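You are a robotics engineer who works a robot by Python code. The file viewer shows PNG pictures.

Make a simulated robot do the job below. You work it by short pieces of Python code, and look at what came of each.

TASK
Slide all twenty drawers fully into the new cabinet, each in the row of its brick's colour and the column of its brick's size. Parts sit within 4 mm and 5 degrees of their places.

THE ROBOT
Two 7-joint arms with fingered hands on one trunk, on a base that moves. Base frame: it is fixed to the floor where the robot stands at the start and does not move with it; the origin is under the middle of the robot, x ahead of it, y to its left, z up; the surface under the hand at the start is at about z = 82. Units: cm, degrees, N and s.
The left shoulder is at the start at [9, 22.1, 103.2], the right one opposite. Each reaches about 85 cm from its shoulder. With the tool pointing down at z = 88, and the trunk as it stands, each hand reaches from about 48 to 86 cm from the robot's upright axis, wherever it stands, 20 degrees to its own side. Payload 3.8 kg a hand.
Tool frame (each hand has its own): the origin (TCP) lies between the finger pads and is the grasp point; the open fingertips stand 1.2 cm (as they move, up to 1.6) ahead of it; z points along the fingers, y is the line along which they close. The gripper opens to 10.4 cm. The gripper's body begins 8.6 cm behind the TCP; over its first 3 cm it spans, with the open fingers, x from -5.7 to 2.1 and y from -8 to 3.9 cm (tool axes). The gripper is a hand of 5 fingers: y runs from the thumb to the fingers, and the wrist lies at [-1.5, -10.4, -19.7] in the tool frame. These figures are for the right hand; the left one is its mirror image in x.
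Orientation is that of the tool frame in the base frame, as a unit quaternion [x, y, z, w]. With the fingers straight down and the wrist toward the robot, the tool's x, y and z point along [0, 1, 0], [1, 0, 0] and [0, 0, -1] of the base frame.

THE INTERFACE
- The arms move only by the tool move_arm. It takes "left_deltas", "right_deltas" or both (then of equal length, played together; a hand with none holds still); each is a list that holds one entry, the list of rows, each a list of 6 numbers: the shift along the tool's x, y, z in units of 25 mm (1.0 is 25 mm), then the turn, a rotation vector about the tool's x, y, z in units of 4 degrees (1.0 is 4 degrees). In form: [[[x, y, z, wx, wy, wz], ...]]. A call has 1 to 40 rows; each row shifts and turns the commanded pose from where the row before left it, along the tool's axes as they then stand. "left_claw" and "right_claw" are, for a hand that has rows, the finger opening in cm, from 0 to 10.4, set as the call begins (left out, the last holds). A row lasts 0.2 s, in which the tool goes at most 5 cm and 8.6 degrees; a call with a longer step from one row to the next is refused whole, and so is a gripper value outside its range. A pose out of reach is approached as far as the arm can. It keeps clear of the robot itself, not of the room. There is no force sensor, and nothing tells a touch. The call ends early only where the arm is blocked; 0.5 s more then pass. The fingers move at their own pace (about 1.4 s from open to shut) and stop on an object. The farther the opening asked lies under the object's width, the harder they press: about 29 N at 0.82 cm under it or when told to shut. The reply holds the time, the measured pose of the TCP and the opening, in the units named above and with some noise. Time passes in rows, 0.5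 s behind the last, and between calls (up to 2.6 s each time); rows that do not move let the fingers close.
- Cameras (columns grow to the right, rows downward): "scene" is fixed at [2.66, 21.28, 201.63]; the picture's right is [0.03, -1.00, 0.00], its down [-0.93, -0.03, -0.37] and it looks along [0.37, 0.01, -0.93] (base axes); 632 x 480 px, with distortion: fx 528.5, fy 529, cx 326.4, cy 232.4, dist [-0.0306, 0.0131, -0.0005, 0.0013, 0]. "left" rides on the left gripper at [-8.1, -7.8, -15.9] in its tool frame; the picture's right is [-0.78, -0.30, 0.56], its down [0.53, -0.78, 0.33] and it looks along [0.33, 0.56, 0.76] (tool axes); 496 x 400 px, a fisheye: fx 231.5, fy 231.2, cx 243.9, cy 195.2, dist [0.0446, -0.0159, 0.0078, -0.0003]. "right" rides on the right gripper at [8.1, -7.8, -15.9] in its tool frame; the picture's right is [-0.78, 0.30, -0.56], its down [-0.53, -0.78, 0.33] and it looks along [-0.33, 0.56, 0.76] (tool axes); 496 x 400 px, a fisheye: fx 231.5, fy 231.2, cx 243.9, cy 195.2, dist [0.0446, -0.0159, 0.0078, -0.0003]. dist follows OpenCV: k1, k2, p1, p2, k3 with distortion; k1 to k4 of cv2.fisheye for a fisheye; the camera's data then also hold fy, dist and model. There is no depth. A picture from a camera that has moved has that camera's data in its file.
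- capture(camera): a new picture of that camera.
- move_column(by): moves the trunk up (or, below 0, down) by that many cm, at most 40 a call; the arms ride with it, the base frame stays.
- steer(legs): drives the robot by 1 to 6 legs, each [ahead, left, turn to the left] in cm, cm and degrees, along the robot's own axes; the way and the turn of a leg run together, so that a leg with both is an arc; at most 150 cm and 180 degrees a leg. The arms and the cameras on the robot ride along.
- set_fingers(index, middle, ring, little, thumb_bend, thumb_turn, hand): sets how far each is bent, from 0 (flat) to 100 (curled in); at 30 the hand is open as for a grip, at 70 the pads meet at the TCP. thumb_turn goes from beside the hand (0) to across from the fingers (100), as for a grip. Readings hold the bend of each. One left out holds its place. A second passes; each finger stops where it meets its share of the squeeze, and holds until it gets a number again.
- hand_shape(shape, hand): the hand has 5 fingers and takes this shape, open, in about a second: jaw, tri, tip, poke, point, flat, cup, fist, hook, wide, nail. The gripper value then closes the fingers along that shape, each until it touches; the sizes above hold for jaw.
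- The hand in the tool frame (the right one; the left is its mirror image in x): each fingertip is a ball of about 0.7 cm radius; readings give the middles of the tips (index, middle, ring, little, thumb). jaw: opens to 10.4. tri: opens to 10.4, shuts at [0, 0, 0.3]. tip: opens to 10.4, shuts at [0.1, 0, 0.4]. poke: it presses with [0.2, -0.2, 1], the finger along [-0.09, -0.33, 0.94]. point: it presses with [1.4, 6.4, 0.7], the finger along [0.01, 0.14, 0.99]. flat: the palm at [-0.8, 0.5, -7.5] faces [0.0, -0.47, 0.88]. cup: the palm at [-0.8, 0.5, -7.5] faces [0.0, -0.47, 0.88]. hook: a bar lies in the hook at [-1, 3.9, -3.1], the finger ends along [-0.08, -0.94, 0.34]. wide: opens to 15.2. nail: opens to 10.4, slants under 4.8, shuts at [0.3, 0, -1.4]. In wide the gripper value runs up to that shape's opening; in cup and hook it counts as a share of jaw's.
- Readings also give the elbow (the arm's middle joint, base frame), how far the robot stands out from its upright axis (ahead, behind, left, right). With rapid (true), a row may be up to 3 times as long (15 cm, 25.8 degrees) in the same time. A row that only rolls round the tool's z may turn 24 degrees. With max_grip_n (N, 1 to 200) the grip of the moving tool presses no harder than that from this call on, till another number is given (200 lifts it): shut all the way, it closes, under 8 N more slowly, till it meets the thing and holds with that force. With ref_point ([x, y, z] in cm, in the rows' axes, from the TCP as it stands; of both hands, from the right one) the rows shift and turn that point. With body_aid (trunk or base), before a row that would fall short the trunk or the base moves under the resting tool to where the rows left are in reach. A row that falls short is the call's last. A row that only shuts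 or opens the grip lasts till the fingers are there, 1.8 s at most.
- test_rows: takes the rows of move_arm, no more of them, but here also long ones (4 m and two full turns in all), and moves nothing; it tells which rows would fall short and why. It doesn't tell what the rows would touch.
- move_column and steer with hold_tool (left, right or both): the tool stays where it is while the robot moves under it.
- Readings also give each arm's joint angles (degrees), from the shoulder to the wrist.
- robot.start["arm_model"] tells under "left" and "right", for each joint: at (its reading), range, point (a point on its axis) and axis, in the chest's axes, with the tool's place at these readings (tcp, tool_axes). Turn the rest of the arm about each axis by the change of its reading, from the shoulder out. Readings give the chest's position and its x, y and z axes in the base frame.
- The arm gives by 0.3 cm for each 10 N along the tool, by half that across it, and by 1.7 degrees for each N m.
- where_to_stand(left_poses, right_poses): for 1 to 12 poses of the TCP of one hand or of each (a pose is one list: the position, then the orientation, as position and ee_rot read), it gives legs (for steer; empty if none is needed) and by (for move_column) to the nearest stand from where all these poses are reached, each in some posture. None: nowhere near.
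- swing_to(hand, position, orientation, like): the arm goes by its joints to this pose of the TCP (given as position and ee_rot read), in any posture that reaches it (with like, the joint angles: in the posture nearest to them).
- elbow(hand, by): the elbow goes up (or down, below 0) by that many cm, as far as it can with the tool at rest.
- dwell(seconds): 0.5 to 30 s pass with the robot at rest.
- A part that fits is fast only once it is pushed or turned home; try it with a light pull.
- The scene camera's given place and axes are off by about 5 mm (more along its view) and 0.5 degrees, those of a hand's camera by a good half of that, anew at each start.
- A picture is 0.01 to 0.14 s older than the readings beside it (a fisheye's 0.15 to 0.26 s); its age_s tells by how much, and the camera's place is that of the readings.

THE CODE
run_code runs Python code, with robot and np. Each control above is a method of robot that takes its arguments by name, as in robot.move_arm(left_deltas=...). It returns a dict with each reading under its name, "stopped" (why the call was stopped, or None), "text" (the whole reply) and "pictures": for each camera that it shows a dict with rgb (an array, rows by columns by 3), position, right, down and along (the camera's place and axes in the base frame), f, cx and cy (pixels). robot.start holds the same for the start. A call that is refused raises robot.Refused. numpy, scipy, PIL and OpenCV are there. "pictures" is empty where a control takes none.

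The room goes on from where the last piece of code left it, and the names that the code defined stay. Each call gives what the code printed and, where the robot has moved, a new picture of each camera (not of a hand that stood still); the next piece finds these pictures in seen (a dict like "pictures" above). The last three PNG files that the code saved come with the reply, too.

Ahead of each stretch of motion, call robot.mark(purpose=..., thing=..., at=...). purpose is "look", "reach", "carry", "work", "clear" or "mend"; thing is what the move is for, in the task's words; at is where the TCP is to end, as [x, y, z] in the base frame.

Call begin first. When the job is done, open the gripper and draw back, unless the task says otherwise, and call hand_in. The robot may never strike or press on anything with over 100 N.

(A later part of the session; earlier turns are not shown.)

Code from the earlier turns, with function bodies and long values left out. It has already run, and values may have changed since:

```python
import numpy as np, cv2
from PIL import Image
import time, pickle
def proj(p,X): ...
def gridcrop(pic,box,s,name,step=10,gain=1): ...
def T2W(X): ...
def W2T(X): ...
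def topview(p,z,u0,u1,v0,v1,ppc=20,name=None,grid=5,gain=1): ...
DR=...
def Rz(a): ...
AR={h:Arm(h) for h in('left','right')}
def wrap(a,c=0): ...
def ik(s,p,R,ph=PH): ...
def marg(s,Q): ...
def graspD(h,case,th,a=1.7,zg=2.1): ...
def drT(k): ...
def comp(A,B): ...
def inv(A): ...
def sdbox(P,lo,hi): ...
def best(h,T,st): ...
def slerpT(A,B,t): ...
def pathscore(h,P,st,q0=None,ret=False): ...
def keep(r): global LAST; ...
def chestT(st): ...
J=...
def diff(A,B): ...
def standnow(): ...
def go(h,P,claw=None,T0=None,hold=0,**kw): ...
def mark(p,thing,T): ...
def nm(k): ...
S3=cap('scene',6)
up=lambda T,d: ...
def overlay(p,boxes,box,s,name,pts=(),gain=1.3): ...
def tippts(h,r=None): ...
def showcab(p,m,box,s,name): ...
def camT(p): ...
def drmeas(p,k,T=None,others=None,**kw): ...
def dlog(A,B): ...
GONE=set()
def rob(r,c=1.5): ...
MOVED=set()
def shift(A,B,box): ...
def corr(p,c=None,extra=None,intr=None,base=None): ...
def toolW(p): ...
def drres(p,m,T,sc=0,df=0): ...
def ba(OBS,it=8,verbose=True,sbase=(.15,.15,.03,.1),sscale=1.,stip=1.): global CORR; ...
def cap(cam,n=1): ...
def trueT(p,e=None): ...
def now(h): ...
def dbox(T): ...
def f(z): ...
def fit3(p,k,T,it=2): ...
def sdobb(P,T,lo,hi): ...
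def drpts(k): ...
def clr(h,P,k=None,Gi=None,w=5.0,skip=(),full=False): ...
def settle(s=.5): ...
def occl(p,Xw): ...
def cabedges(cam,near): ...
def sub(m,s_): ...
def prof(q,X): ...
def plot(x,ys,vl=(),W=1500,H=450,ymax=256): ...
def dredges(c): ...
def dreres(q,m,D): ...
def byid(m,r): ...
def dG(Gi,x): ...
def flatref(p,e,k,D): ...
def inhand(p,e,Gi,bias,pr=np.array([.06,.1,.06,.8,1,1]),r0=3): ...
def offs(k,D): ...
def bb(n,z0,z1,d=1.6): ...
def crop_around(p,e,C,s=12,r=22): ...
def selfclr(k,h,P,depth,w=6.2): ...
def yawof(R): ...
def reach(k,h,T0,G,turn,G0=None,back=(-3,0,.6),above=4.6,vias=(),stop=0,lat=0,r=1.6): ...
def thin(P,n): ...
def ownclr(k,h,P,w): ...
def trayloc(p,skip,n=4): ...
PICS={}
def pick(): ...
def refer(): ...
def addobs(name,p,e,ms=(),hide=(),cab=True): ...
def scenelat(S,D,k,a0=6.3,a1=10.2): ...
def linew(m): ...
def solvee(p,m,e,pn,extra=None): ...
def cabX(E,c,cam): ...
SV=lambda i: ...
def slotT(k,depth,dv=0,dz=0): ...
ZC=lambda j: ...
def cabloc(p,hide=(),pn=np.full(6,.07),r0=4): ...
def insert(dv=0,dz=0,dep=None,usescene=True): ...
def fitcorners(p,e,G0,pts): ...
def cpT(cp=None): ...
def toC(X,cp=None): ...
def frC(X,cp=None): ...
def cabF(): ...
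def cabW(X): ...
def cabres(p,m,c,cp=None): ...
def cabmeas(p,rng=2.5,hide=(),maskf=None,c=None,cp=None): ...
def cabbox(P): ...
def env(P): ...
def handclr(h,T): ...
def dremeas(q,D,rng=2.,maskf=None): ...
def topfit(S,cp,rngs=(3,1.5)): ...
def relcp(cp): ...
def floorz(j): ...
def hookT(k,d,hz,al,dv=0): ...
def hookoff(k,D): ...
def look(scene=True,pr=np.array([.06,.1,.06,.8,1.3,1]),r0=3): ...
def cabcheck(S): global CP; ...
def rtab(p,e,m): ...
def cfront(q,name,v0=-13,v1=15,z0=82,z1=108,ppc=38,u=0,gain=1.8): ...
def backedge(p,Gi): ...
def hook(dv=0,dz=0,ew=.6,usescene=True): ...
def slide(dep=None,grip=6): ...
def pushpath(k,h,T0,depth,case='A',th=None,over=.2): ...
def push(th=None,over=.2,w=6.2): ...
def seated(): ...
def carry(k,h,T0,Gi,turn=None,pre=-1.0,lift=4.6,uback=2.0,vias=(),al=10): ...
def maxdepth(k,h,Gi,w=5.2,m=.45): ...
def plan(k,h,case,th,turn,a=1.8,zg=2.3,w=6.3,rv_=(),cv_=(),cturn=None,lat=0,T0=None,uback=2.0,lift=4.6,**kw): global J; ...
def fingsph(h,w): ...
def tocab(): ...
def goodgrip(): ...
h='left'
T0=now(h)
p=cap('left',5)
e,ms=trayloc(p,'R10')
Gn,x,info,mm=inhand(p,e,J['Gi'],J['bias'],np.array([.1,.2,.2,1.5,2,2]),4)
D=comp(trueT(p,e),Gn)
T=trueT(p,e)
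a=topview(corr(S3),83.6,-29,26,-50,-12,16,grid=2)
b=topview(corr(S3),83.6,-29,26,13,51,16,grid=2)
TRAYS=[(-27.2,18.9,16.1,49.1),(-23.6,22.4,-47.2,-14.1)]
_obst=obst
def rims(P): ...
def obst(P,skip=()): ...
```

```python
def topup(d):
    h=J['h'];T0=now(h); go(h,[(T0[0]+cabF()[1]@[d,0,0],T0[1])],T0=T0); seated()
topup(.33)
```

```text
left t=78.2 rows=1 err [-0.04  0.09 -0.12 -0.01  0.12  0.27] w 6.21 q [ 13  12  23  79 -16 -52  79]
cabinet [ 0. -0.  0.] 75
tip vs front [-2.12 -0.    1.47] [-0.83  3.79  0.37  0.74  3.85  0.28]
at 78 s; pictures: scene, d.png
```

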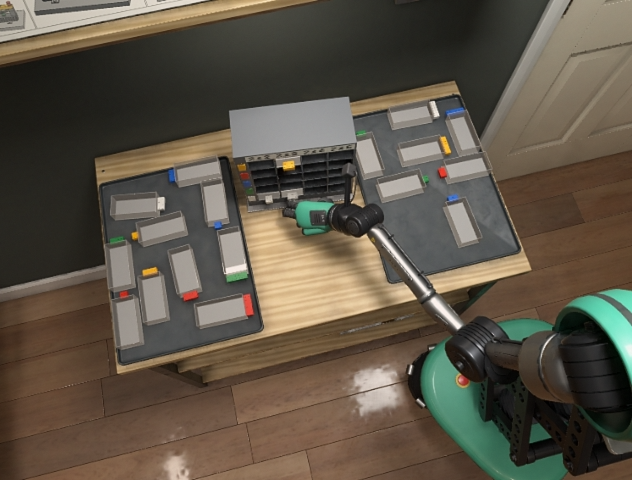

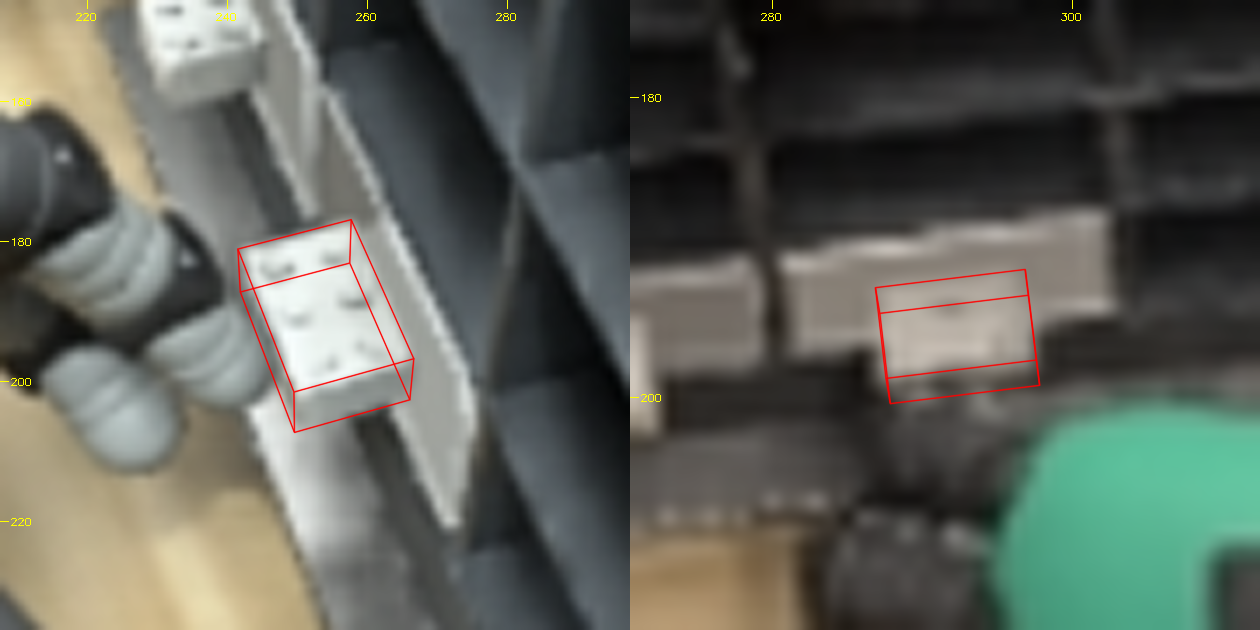

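```python
def fetch():
    pick()
    if goodgrip(): tocab()
    else: print('CHECK THE GRIP')
plan('R9','left','A',25,-175,cturn=-180,zg=2.3,w=6.3,cv_=[(-15,-20,94)],rv_=[(-13,-15,92)])
fetch()
```

```text
R9 blue 2x3 drawer rows 28 27 depth 6.0 | reach clr [0.92 1.01 9.  ] own 0.48 carry clr [2.83 5.05 1.02] end [0.92 1.01 9.  ] push [2.22 1.48 9.  ]
every row is in reach
left t=84.2 rows=28 err [ 0.36  0.13 -0.07  0.08 -0.52 -0.35] w 6.3 q [ 44  20 -34  45  78 -95 -74]
tips [ 2.38  3.74  2.26  0.95  3.79  1.54  1.55 -4.16  1.89]
width 4.75 [[-0.87, 2.95, 0.36], [0.91, 2.96, 0.47]] [-0.02, -3.29, 0.32]
e [0. 0. 0. 0. 0. 0.] 0 moved [-0.06 -0.09  0.   -0.   -0.    1.76] vs plan [ 0.27  0.06  0.12  0.06 -0.54  2.06] {0: -0.33, 1: 1.07, 7: 0.82, 8: 0.12, 10: 0.16, 11: 0.43}
[2.64 4.92 1.02] every row is in reach
left t=91.9 rows=27 err [-0.19 -0.2   0.1   0.18  0.22  0.04] w 4.63 q [ -4  24  27 100   4 -60  76]
cabinet [ 0.   -0.    0.01] 75
e [-0.04 -0.07 -0.13  0.    0.06  0.12] n 195 rms 0.37 slip [ 0.01 -0.   -0.02 -0.21  0.75 -2.05] {0: (13, 0.08), 1: (6, -0.04), 7: (13, 0.02), 8: (13, -0.25), 10: (11, 0.04), 11: (8, 0.07)}
vision [-1.15 -0.55  0.19  0.31  9.02 -2.24] kinem [-1.17 -0.56  0.32  0.27  9.02 -2.09] scene [0.04, 0.06, 24.0]
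at 92 s; pictures: scene, left, a.png
```

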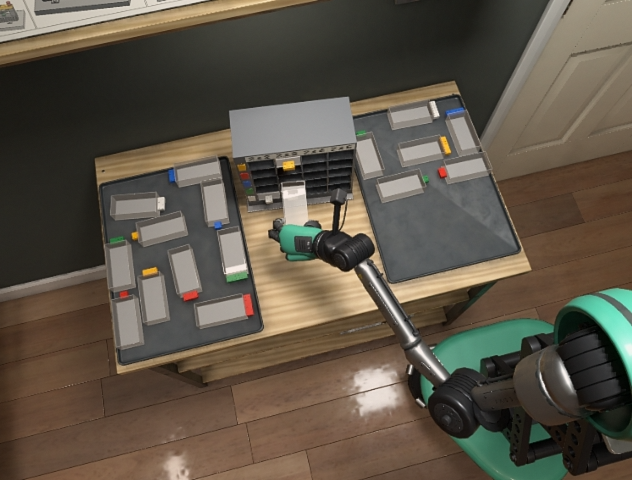

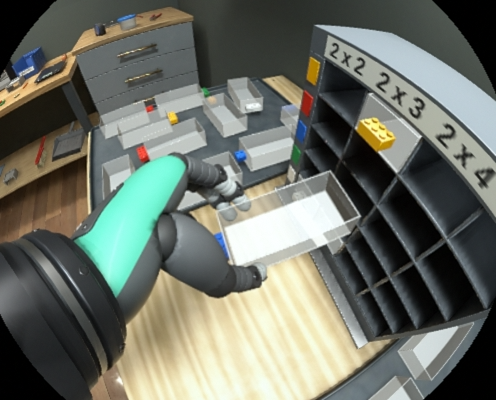

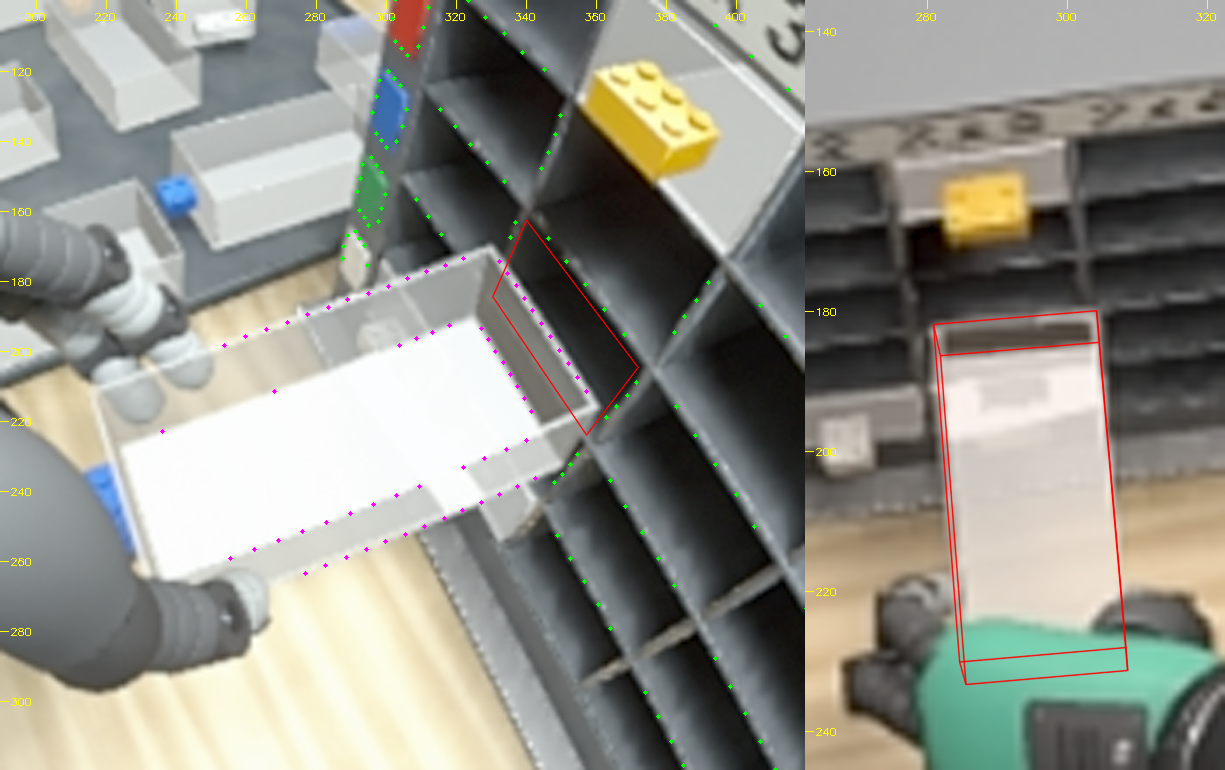

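```python
BIAS={'left':{0:0.,1:.83,7:.92,8:.05,10:.16,11:.6,12:.35}}
G2,x,info,_=inhand(J['p'],J['e'],J['Gn'],BIAS['left'],np.array([.1,.15,.15,1,1.3,1])); print(x,info,hookoff('R9',comp(trueT(J['p'],J['e']),G2)))
J['Gn']=slerpT(J['Gn'],G2,.5); J['bias']={i:(J['bias'].get(i,b)+b)/2 for i,b in BIAS['left'].items()}
def finish(th=None,**kw):
    if hook(**kw) and slide(): push(th=th,over=.27)
    else: print('NOT ENTERED AS EXPECTED')
finish()
```

```text
[-0.02  0.    0.05  0.19  0.13 -0.  ] {0: (13, -0.01), 1: (17, -0.01), 7: (13, 0.04), 8: (13, 0.01), 10: (11, 0.04), 11: (8, 0.02), 12: (3, -0.03)} [-1.17 -0.54  0.21  0.5   8.89 -2.24]
dv -0.02 [7.61 6.53 9.  ]
left t=94.2 rows=7 err [-0.14  0.06  0.11 -0.07 -0.05 -0.01] w 4.52 q [  6  28  20  94   0 -71  76]
far edge (0.07, 66.5) (0.09, 55.3) slip [-0.02  0.    0.    0.04 -0.43 -0.39] {0: (12, 0.07), 1: (15, 0.03), 7: (13, -0.02), 8: (13, -0.12), 11: (8, 0.08), 12: (3, 0.07)}
at entry [ 1.16 -0.03  0.11 -0.01  0.89 -0.48]
left t=95.9 rows=6 err [ 0.18 -0.07  0.1  -0.06 -0.28  0.03] w 4.66 q [ 18  28  14  83  -4 -70  78]
cabinet [-0.01  0.01 -0.07] 71
depth 6.2
[2.67 1.38 9.  ] 0.42 every row is in reach
left t=99.9 rows=10 err [-0.16  0.08  0.01  0.05  0.11  0.06] w 6.28 q [ 16  25  12  88  -8 -73  80]
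cabinet [-0.01 -0.01  0.02] 68
tip vs front [-2.26  0.11  1.56] [-0.83  3.84  0.34  0.81  3.72  0.45]
at 100 s; pictures: scene, left, b.png, c.png, d.png
```

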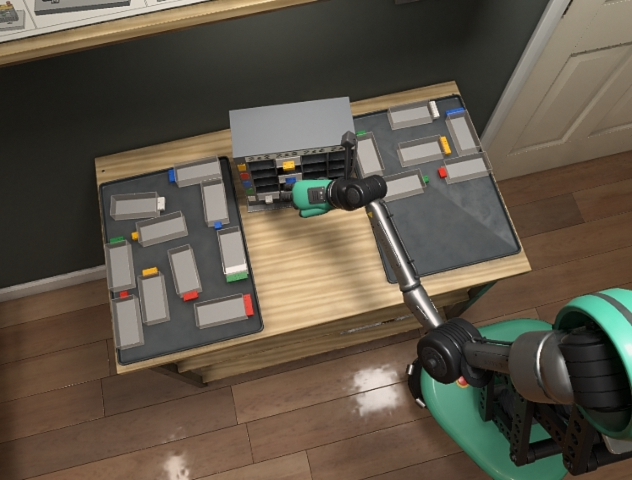

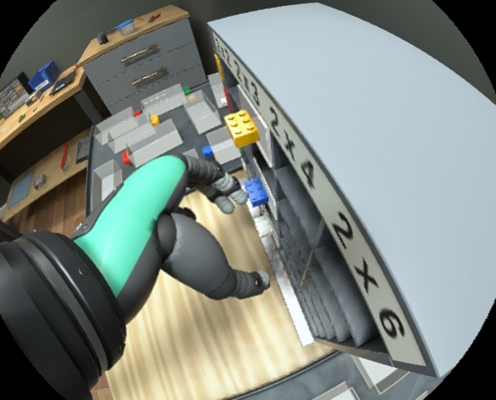

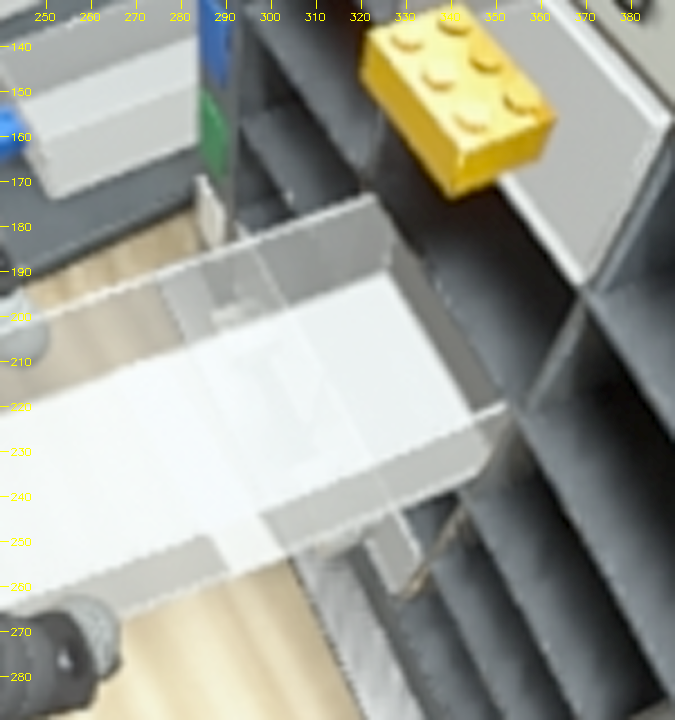

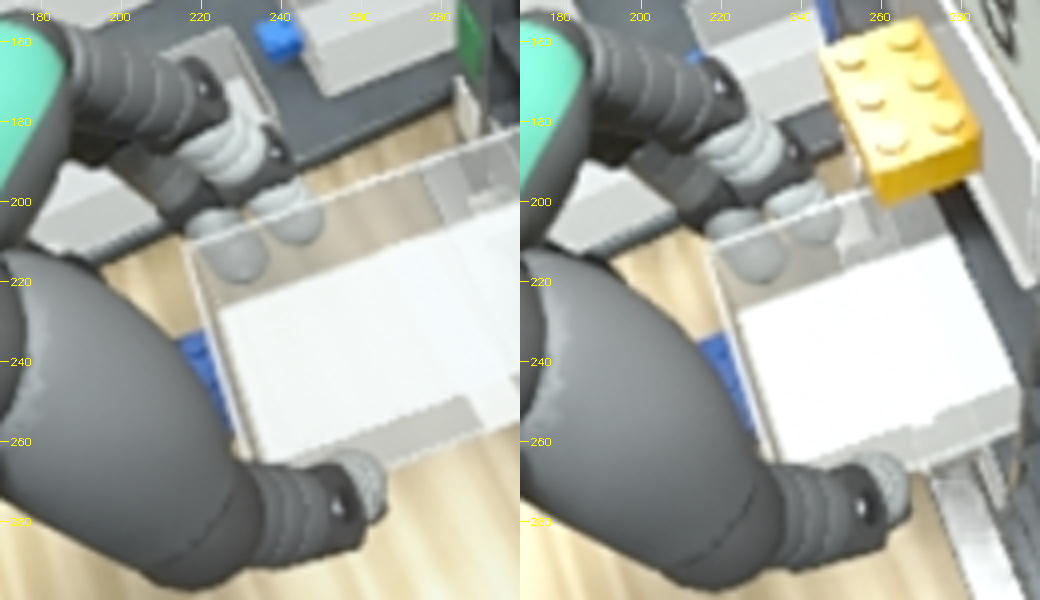

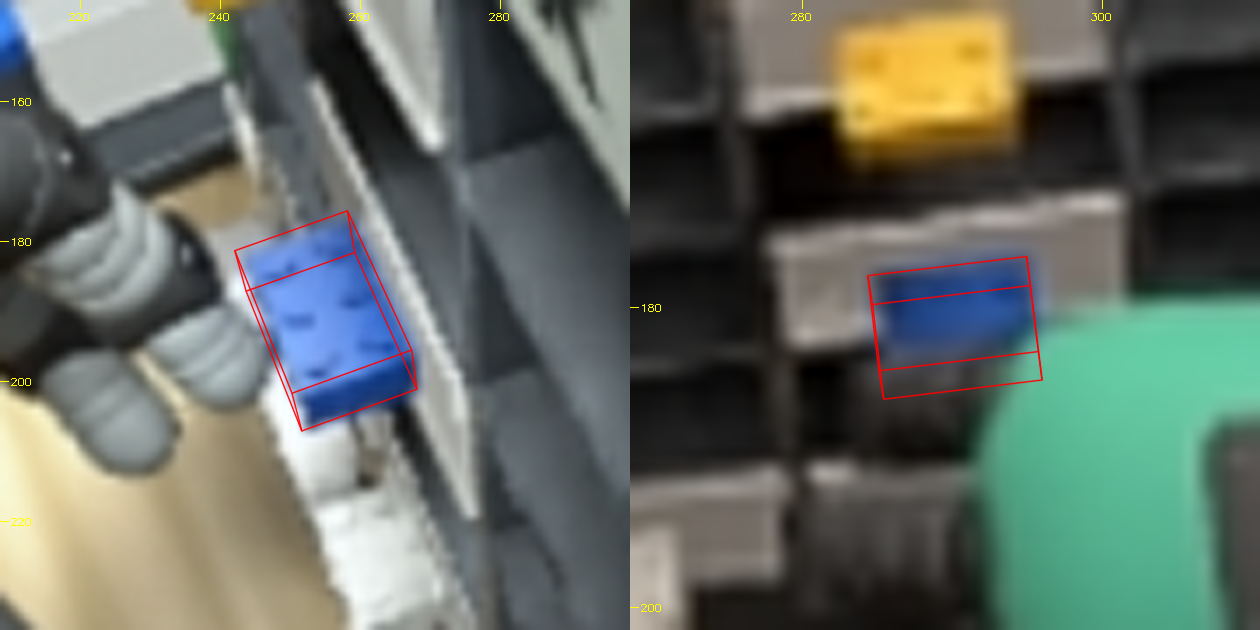

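```python
for k_,th,a_ in (('R6',30,2.4),('R3',30,1.8),('R5',30,1.8)):
    plan(k_,'left','B',th,-85,a=a_,zg=2.3,w=6.2,rv_=[(-8,-15,95)],cv_=[(-10,-20,96)])
    print(np.round(clr('left',[J['P'][-1]],k_,w=6.2,full=True),2))
pg=PICS['R9','ref']; T=trueT(pg)
for th,nme in ((20,'a.png'),(35,'b.png')):
    D=comp(T,inv(graspD('left','B',th,1.8,2.3))); overlay(pg,[dbox(D),bb(6,1.2,2.16)@D[1].T+D[0]],(120,140,320,330),4,nme)
```

```text
R6 yellow 2x6 drawer rows 19 17 depth 6.0 | reach clr [ 2.76 -0.21  9.  ] own 0.43 carry clr [6.24 2.49 0.97] end [ 2.76 -0.21  9.  ] push [1.43 1.44 9.  ]
every row is in reach
[[ 2.76 -0.21  9.  ]]
R3 green 2x2 drawer rows 19 18 depth 6.0 | reach clr [ 1.51 -0.45  9.  ] own 0.43 carry clr [5.2  2.36 1.05] end [ 1.51 -0.45  9.  ] push [0.55 1.51 9.  ]
left hand would fall short: row 34, 35, 36, 37, 38, 39 (row 34: the arm is stretched; short by 1.0 cm and 2.0 degrees; no clear posture reaches the last pose from here; it does with the base 7.1 cm ahead and 7.1 to the left and the trunk moved by -30.0; with body_aid the robot looks for a place from which the rows are in reach)
[[ 1.51 -0.45  9.  ]]
R5 white 2x6 drawer rows 19 17 depth 6.0 | reach clr [ 2.13 -0.35  9.  ] own 0.43 carry clr [5.01 2.48 0.97] end [ 3.04 -0.35  9.  ] push [0.48 1.44 9.  ]
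left hand would fall short: row 14, 15, 16, 17, 18, 19, 20 (row 14: the arm is stretched; short by 2.1 cm and 4.0 degrees; another posture of the arm reaches the last pose; with body_aid the robot looks for a place from which the rows are in reach)
[[ 3.04 -0.35  9.  ]]
at 100 s; pictures: scene, a.png, b.png
```

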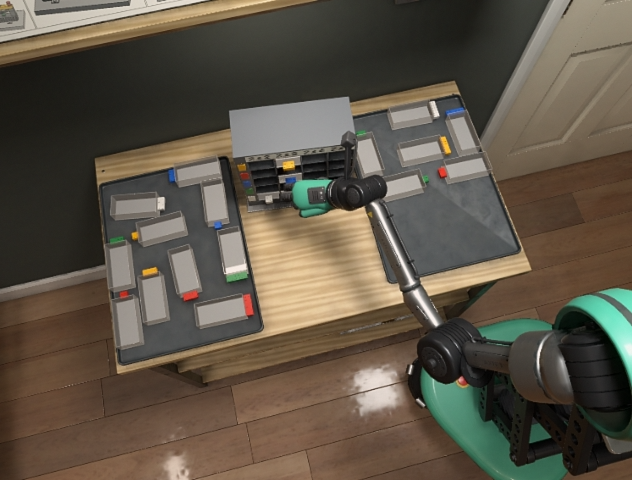

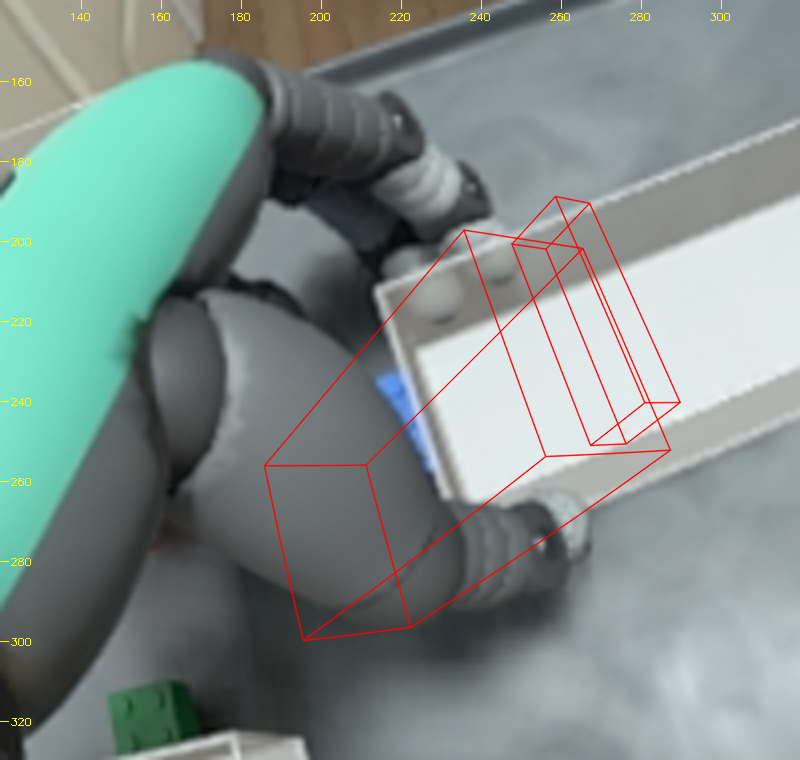

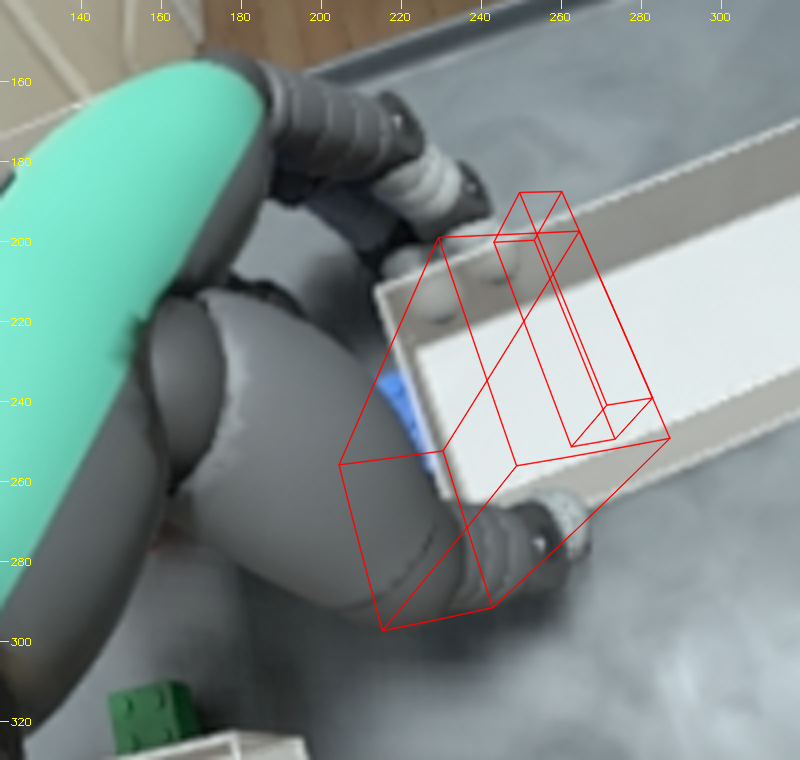

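```python
def gclr(k,h,case,th,a,zg,w,lat,skip=()):
    G=graspD(h,case,th,a,zg); T=comp(drT(k),(G[0]+[0,lat,0],G[1])); S=fingsph(h,w); c=obst(S[:,:3]@T[1].T+T[0],(k,)+tuple(skip))-S[:,3]
    S2=fingsph(h,4.8); T2=comp(drT(k),G); c2=obst(S2[:,:3]@T2[1].T+T2[0],(k,)+tuple(skip))-S2[:,3]; c=np.minimum(c,c2); tp=S[[0,4,8],:3]@G[1].T+G[0]
    return 'idx %.2f mid %.2f thumb %.2f hand %.2f own %.2f tipz %s'%(c[:4].min(),c[4:8].min(),c[8:].min(),clr(h,[T],k,skip=skip)[0],ownclr(k,h,[T,T],w),tp[:,2])
for a in [(38,2.4,2.15,6.2,0),(38,3.0,2.15,6.2,-.15),(38,3.5,2.2,6.2,-.15),(30,3.0,2.2,6.2,-.15)]: print('R6',a,gclr('R6','left','B',*a))
for a in [(25,1.8,2.4,6.2,0),(25,3.3,2.4,6.0,-.15),(25,3.8,2.5,6.0,-.15)]: print('R8',a,gclr('R8','left','A',*a),'|',gclr('R8','left','A',*a,skip=['R6']))
for a in [(38,1.8,2.15,6.2,0)]: print('R3',a,gclr('R3','left','B',*a,skip=['R6']))
for a in [(20,1.8,2.75,6.2,0),(25,1.8,2.85,6.2,0),(15,1.8,2.75,6.2,0)]: print('R5',a,gclr('R5','left','B',*a,skip=['R6']))
for c_ in 'AB':
  for a in [(10,1.8,2.7,6.2,0),(20,2.5,2.8,6.2,0),(20,3.5,2.8,6.2,0)]: print('R7',c_,a,gclr('R7','left',c_,*a,skip=['R6','R5']))
for h_,c_ in (('left','B'),('right','A')):
  for a in [(5,1.8,2.5,6.,0),(10,3,2.5,6.,0),(20,1.8,2.5,6.,0),(20,3,2.5,6.,0)]: print('R4',h_,c_,a,gclr('R4',h_,c_,*a,skip=['R6','R5','R3']))
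```

```text
R6 (38, 2.4, 2.15, 6.2, 0) idx 0.75 mid 1.79 thumb -0.47 hand 2.07 own 0.43 tipz [1.33 2.37 1.93]
R6 (38, 3.0, 2.15, 6.2, -0.15) idx 0.75 mid 1.79 thumb -0.25 hand 2.08 own 0.46 tipz [1.33 2.37 1.93]
R6 (38, 3.5, 2.2, 6.2, -0.15) idx 0.80 mid 1.84 thumb 0.12 hand 2.13 own 0.46 tipz [1.38 2.42 1.98]
R6 (30, 3.0, 2.2, 6.2, -0.15) idx 0.86 mid 1.71 thumb 0.02 hand 2.67 own 0.46 tipz [1.45 2.3  1.96]
R8 (25, 1.8, 2.4, 6.2, 0) idx 0.20 mid -0.62 thumb 1.56 hand 1.59 own 0.43 tipz [2.41 1.7  2.15] | idx 1.83 mid 1.11 thumb 1.56 hand 1.63 own 0.43 tipz [2.41 1.7  2.15]
R8 (25, 3.3, 2.4, 6.0, -0.15) idx 0.59 mid -0.32 thumb 1.56 hand 1.62 own 0.18 tipz [2.41 1.7  2.15] | idx 0.59 mid 1.11 thumb 1.56 hand 2.42 own 0.18 tipz [2.41 1.7  2.15]
R8 (25, 3.8, 2.5, 6.0, -0.15) idx 0.23 mid -0.04 thumb 1.66 hand 1.74 own 0.18 tipz [2.51 1.8  2.25] | idx 0.23 mid 1.21 thumb 1.66 hand 2.85 own 0.18 tipz [2.51 1.8  2.25]
R3 (38, 1.8, 2.15, 6.2, 0) idx 0.75 mid 1.79 thumb 1.35 hand 3.64 own 0.43 tipz [1.33 2.37 1.93]
R5 (20, 1.8, 2.75, 6.2, 0) idx -0.03 mid 0.55 thumb 1.91 hand 4.06 own 0.43 tipz [2.1  2.68 2.49]
R5 (25, 1.8, 2.85, 6.2, 0) idx 0.01 mid 0.73 thumb 2.01 hand 4.00 own 0.43 tipz [2.15 2.86 2.6 ]
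R5 (15, 1.8, 2.75, 6.2, 0) idx 0.03 mid 0.47 thumb 1.90 hand 4.19 own 0.43 tipz [2.16 2.6  2.48]
R7 A (10, 1.8, 2.7, 6.2, 0) idx 0.34 mid 0.05 thumb 1.84 hand 3.47 own 0.43 tipz [2.47 2.18 2.42]
R7 A (20, 2.5, 2.8, 6.2, 0) idx 0.60 mid 0.02 thumb 1.96 hand 2.35 own 0.43 tipz [2.73 2.15 2.54]
R7 A (20, 3.5, 2.8, 6.2, 0) idx 0.60 mid 0.02 thumb 1.96 hand 2.99 own 0.43 tipz [2.73 2.15 2.54]
R7 B (10, 1.8, 2.7, 6.2, 0) idx 1.60 mid 1.89 thumb 0.29 hand 2.27 own 0.43 tipz [2.18 2.47 2.42]
R7 B (20, 2.5, 2.8, 6.2, 0) idx 1.57 mid 2.15 thumb 0.41 hand 0.53 own 0.43 tipz [2.15 2.73 2.54]
R7 B (20, 3.5, 2.8, 6.2, 0) idx 1.57 mid 2.15 thumb 0.41 hand 1.53 own 0.43 tipz [2.15 2.73 2.54]
R4 left B (5, 1.8, 2.5, 6.0, 0) idx -0.08 mid -0.97 thumb 1.64 hand -0.57 own 0.33 tipz [2.05 2.2  2.22]
R4 left B (10, 3, 2.5, 6.0, 0) idx -0.28 mid -1.38 thumb 1.64 hand -0.99 own 0.33 tipz [1.98 2.27 2.22]
R4 left B (20, 1.8, 2.5, 6.0, 0) idx -0.28 mid -0.44 thumb 1.66 hand 0.44 own 0.33 tipz [1.85 2.43 2.24]
R4 left B (20, 3, 2.5, 6.0, 0) idx -0.28 mid -1.22 thumb 1.66 hand -0.51 own 0.33 tipz [1.85 2.43 2.24]
R4 right A (5, 1.8, 2.5, 6.0, 0) idx -0.87 mid -0.08 thumb 1.64 hand -0.57 own 0.33 tipz [2.2  2.05 2.22]
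R4 right A (10, 3, 2.5, 6.0, 0) idx -1.03 mid -0.33 thumb 1.64 hand -0.99 own 0.33 tipz [2.27 1.98 2.22]
R4 right A (20, 1.8, 2.5, 6.0, 0) idx -0.40 mid -0.28 thumb 1.66 hand 0.53 own 0.33 tipz [2.43 1.85 2.24]
R4 right A (20, 3, 2.5, 6.0, 0) idx -1.10 mid -0.28 thumb 1.66 hand -0.51 own 0.33 tipz [2.43 1.85 2.24]
at 100 s; pictures: none, as the robot has not moved
```

```python
def cpath(k,h,G,turn,n=None):
    A=comp(drT(k),G);B=comp(hookT(k,-1.5,.35,10),G); a0=wrap(DR[k][2],turn)-yawof(cabF()[1]); n=n or max(8,int(abs(a0)/13)); P=[A,up(A,5)]; R1=Rz(a0)@B[1]
    for t in np.linspace(0,1,n)[1:]:
        p=P[1][0]*(1-t)+B[0]*t; p[0]=min(p[0],P[1][0][0]*(1-t)**2+B[0][0]*(1-(1-t)**2)); P.append((p,Rz(-a0*t)@slerpT((p,A[1]),(p,R1),t)[1]))
    return P+[comp(slotT(k,1),G),comp(slotT(k,6.2),G)]
def armscore(h,T,st):
    C=chestT(st); p,R=comp(inv(C),T); o=ik(AR[h],p,R)
    if o is None: return None
    Q,E,W=o; m=marg(AR[h],Q); m[...,3]=np.minimum(m[...,3],(Q[...,3]-22)*1.3); m=m.min(-1); m=np.where(Q[...,5]<5,m,-20)
    Ew=E@C[1].T+C[0]; Ww=C[1]@W+C[0]; cl=env(Ew)-7
    for t in (.3,.5,.7): cl=np.minimum(cl,env(Ew*(1-t)+Ww*t)-3.5)
    for t,r_ in ((0,6.5),(.5,3),(1,6)):
        Pc=E*(1-t)+W*t; cl=np.minimum(cl,sdbox(Pc,[-12,-13,-30],[12,13,12])-r_); cl=np.minimum(cl,sdbox(Pc,[-12,-11,12],[15,11,45])-r_)
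    return np.minimum(m,cl[None]*8),Q,Ew
def ubof(psi): return np.interp(abs(psi),[0,15,30,45,60],[-52,-54,-57,-59,-60.5])
def search(jobs,vbs,psis,dzs,top=5):
    STS=[(ubof(psi),vb,psi,dz) for vb in vbs for psi in psis for dz in dzs]; M=[]
    for k,h,case,th,a,tn in jobs:
        P=cpath(k,h,graspD(h,case,th,a,2.4),tn); sc=[]
        for st in STS:
            s_=min(best(h,P[i],st) for i in (0,-1,-3)); sc.append(pathscore(h,P,st) if s_>3 else min(s_,0))
        sc=np.array(sc);M.append(sc); print(k,h,case,th,tn,' '.join('%d/%d/%d:%d'%(*STS[j][1:],sc[j]) for j in np.argsort(-sc)[:top]))
    return STS,np.array(M).T
t=time.time()
STS,M=search([('R3','left','B',38,1.8,90),('R5','left','B',25,1.8,90),('R7','left','A',15,2.5,-180),('R7','left','A',5,3,-180),('R7','left','B',15,3,180),('R7','left','B',15,3,-180),('R8','left','A',25,1.8,-90),('R6','left','B',38,3.5,90)],range(-70,-24,5),(-45,-30,-15,0,15),(0,8,16,24))
print(time.time()-t,standnow())
```

```text
R3 left B 38 90 -35/0/24:21 -40/0/24:19 -40/15/8:17 -25/-30/24:15 -35/15/8:15
R5 left B 25 90 -60/0/16:30 -60/-15/16:27 -55/-30/24:26 -50/-45/24:26 -45/-45/24:25
R7 left A 15 -180 -55/-45/0:15 -55/-45/8:15 -60/-45/0:13 -65/-15/0:11 -60/-30/0:11
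R7 left A 5 -180 -60/-45/8:22 -65/0/0:22 -65/-45/8:21 -60/-45/16:20 -60/-30/0:18
R7 left B 15 180 -55/-45/16:8 -50/-45/16:5 -60/-30/0:5 -60/-15/0:4 -55/-15/0:3
R7 left B 15 -180 -65/-15/8:0 -55/-15/8:0 -40/-30/0:0 -65/-15/0:0 -60/-30/16:-6
R8 left A 25 -90 -70/-15/24:46 -55/15/24:45 -65/0/24:43 -65/15/16:42 -70/-30/24:42
R6 left B 38 90 -60/0/24:30 -55/0/24:26 -60/15/8:25 -55/15/16:25 -60/-15/24:24
10.917550563812256 (np.float64(-54.069121813128085), np.float64(-52.15822562858427), np.float64(-0.3866058702704791), 24.0)
at 100 s; pictures: none, as the robot has not moved
```

```python
def pick(ref=True):
    k,h,G=J['k'],J['h'],J['G']; oc=ownclr(k,h,J['P'],J['w']); assert oc>.15,oc
    mark('reach',nm(k),J['P'][-1]); r=go(h,J['P'],claw=J['w'],T0=J['T0']); assert not r['stopped']
    J['pre']=cap(h,1); T=now(h); tp=(tippts(h)[[0,1,4]]@T[1].T+T[0]-drT(k)[0])@drT(k)[1]; print('tips',tp.ravel())
    assert np.abs(diff(J['P'][-1],T)[:3]).max()<.5
    close(ref)
def close(ref=True):
    k,h=J['k'],J['h']
    r=keep(robot.move_arm(**{h+'_deltas':[[[0]*6]],h+'_claw':0},max_grip_n=10)); print('width',r[h+'_width'],r[h+'_fingertips'][:2],r[h+'_fingertips'][4])
    p=cap(h,5); J['ref']=p; PICS[k,'ref']=p; GONE.add(k); MOVED.add(k)
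    if ref: refer()
plan('R6','left','B',38,-85,a=3.5,zg=2.25,w=6.2,lat=-.15,rv_=[(-8,-15,95)],cv_=[(-10,-22,97)])
pick(False)
p=J['ref']; overlay(p,[dbox(drT('R6')),bb(6,1.2,2.16)@drT('R6')[1].T+drT('R6')[0]],(170,150,330,320),6,'a.png'); gridcrop(p,(190,165,320,305),7,'b.png',gain=1.3);
```

```text
R6 yellow 2x6 drawer rows 19 17 depth 5.3 | reach clr [2.18 0.14 9.  ] own 0.46 carry clr [6.13 3.08 0.97] end [2.18 0.14 9.  ] push [2.08 1.46 9.  ]
every row is in reach
left t=104.2 rows=19 err [ 0.02 -0.23 -0.09 -0.02 -0.24 -0.08] w 6.28 q [ 45   4 -47  46 -18 -67  33]
tips [ 2.82 -4.02  1.4   4.18 -3.89  2.32  3.51  3.78  1.96]
width 4.72 [[-0.95, 2.87, 0.34], [0.76, 2.93, 0.42]] [-0.03, -3.43, 0.24]
at 105 s; pictures: scene, left, a.png, b.png
```

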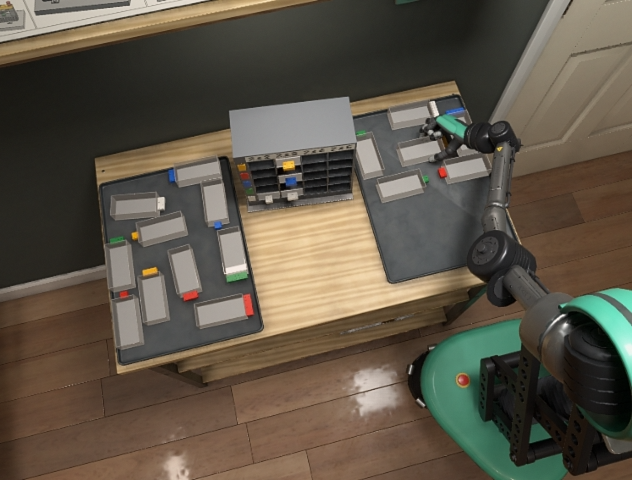

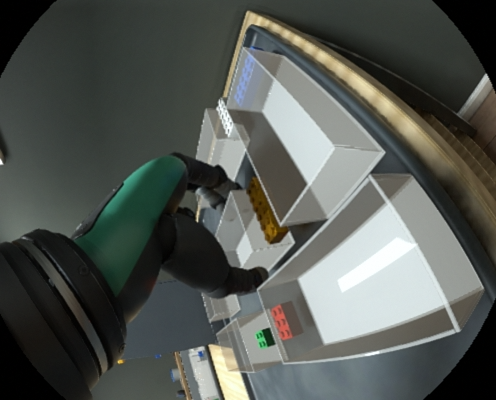

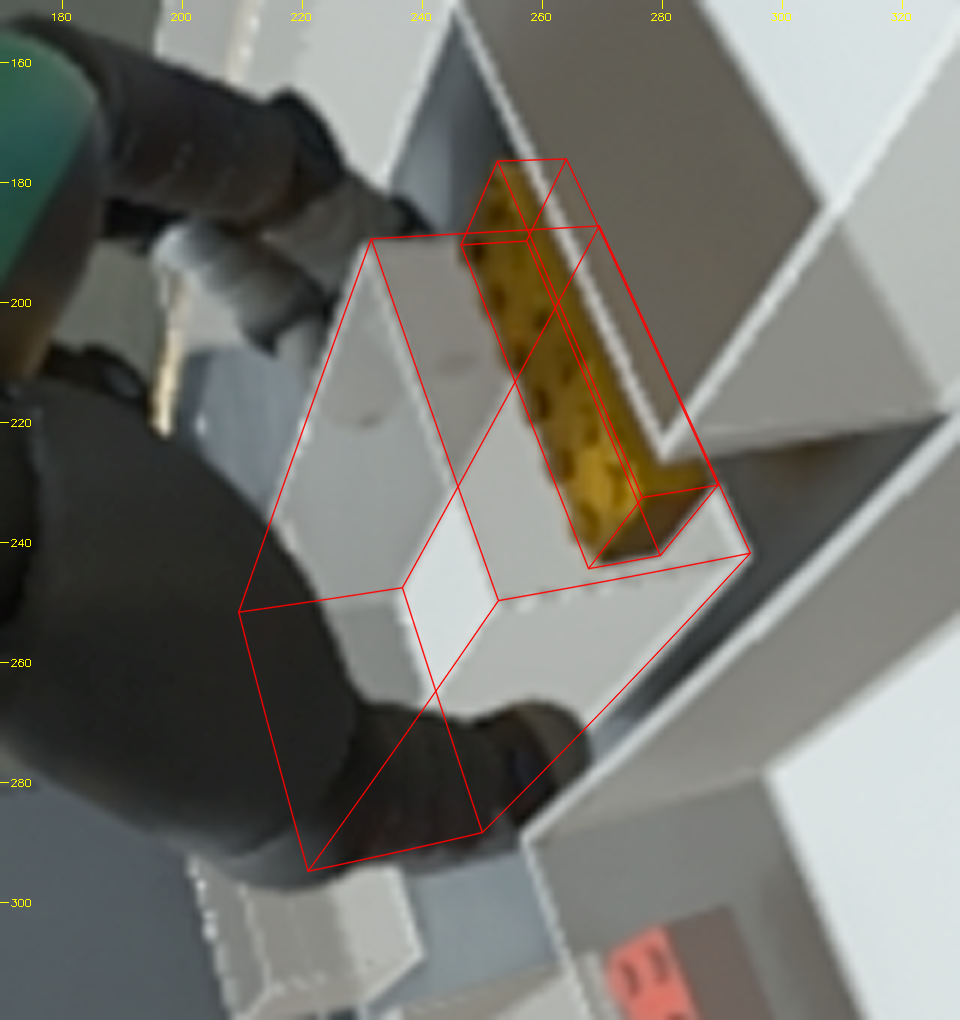

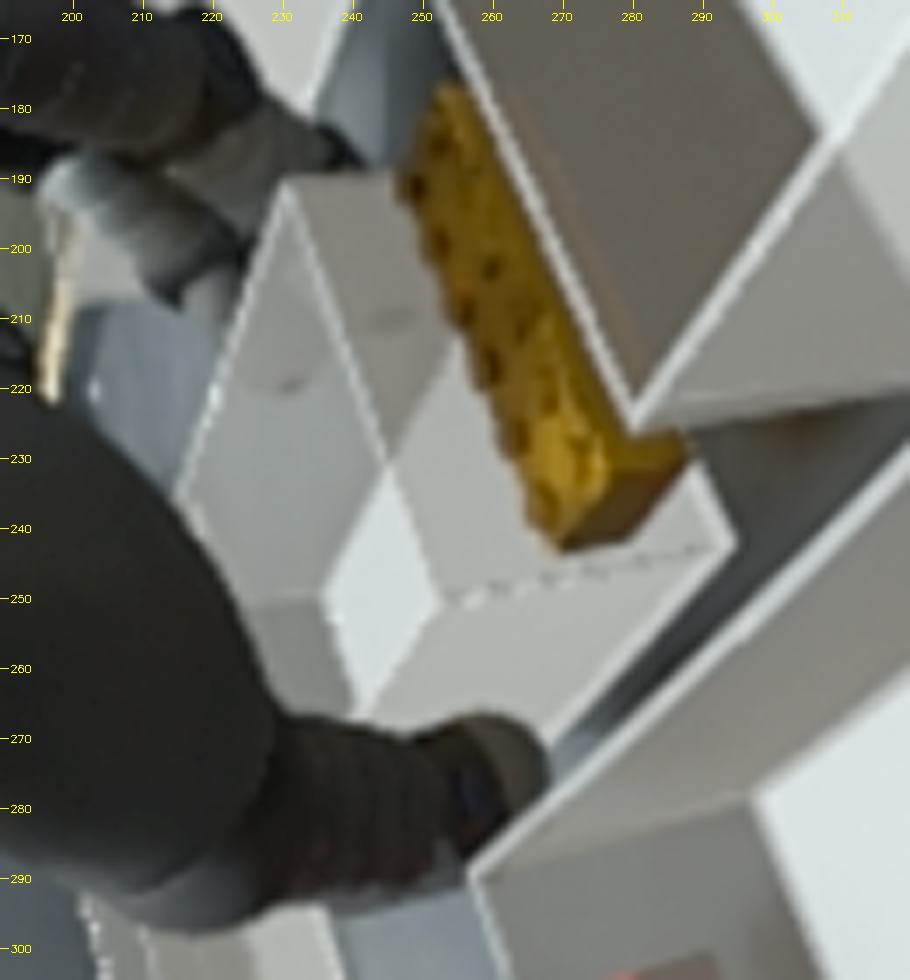

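```python
import inspect
names=[k for k,v in globals().items() if callable(v) and getattr(v,'__module__',None) in (None,'__main__','builtins') or inspect.isfunction(v)]
p=J['ref']; e,ms=trayloc(p,'R6'); print(e,len(ms))
D=drT('R6'); q=corr(p,extra=e); print('cam in drawer',D[1].T@(W2T(q['position'])-D[0]))
print(proj(q,T2W(dbox(D))).round(0))
gridcrop(p,(200,110,360,290),5.5,'a.png',gain=1.3)
Image.fromarray(p['rgb']).resize((992,800),Image.BICUBIC).save('b.png')
```

```text
[-0.07 -0.17 -0.25 -0.07 -0.22  0.27] 2
cam in drawer [-12.87   7.62   9.51]
[[270. 190.]
 [237. 250.]
 [250. 291.]
 [296. 246.]
 [231. 192.]
 [209. 254.]
 [221. 298.]
 [253. 254.]]
at 105 s; pictures: a.png, b.png
```

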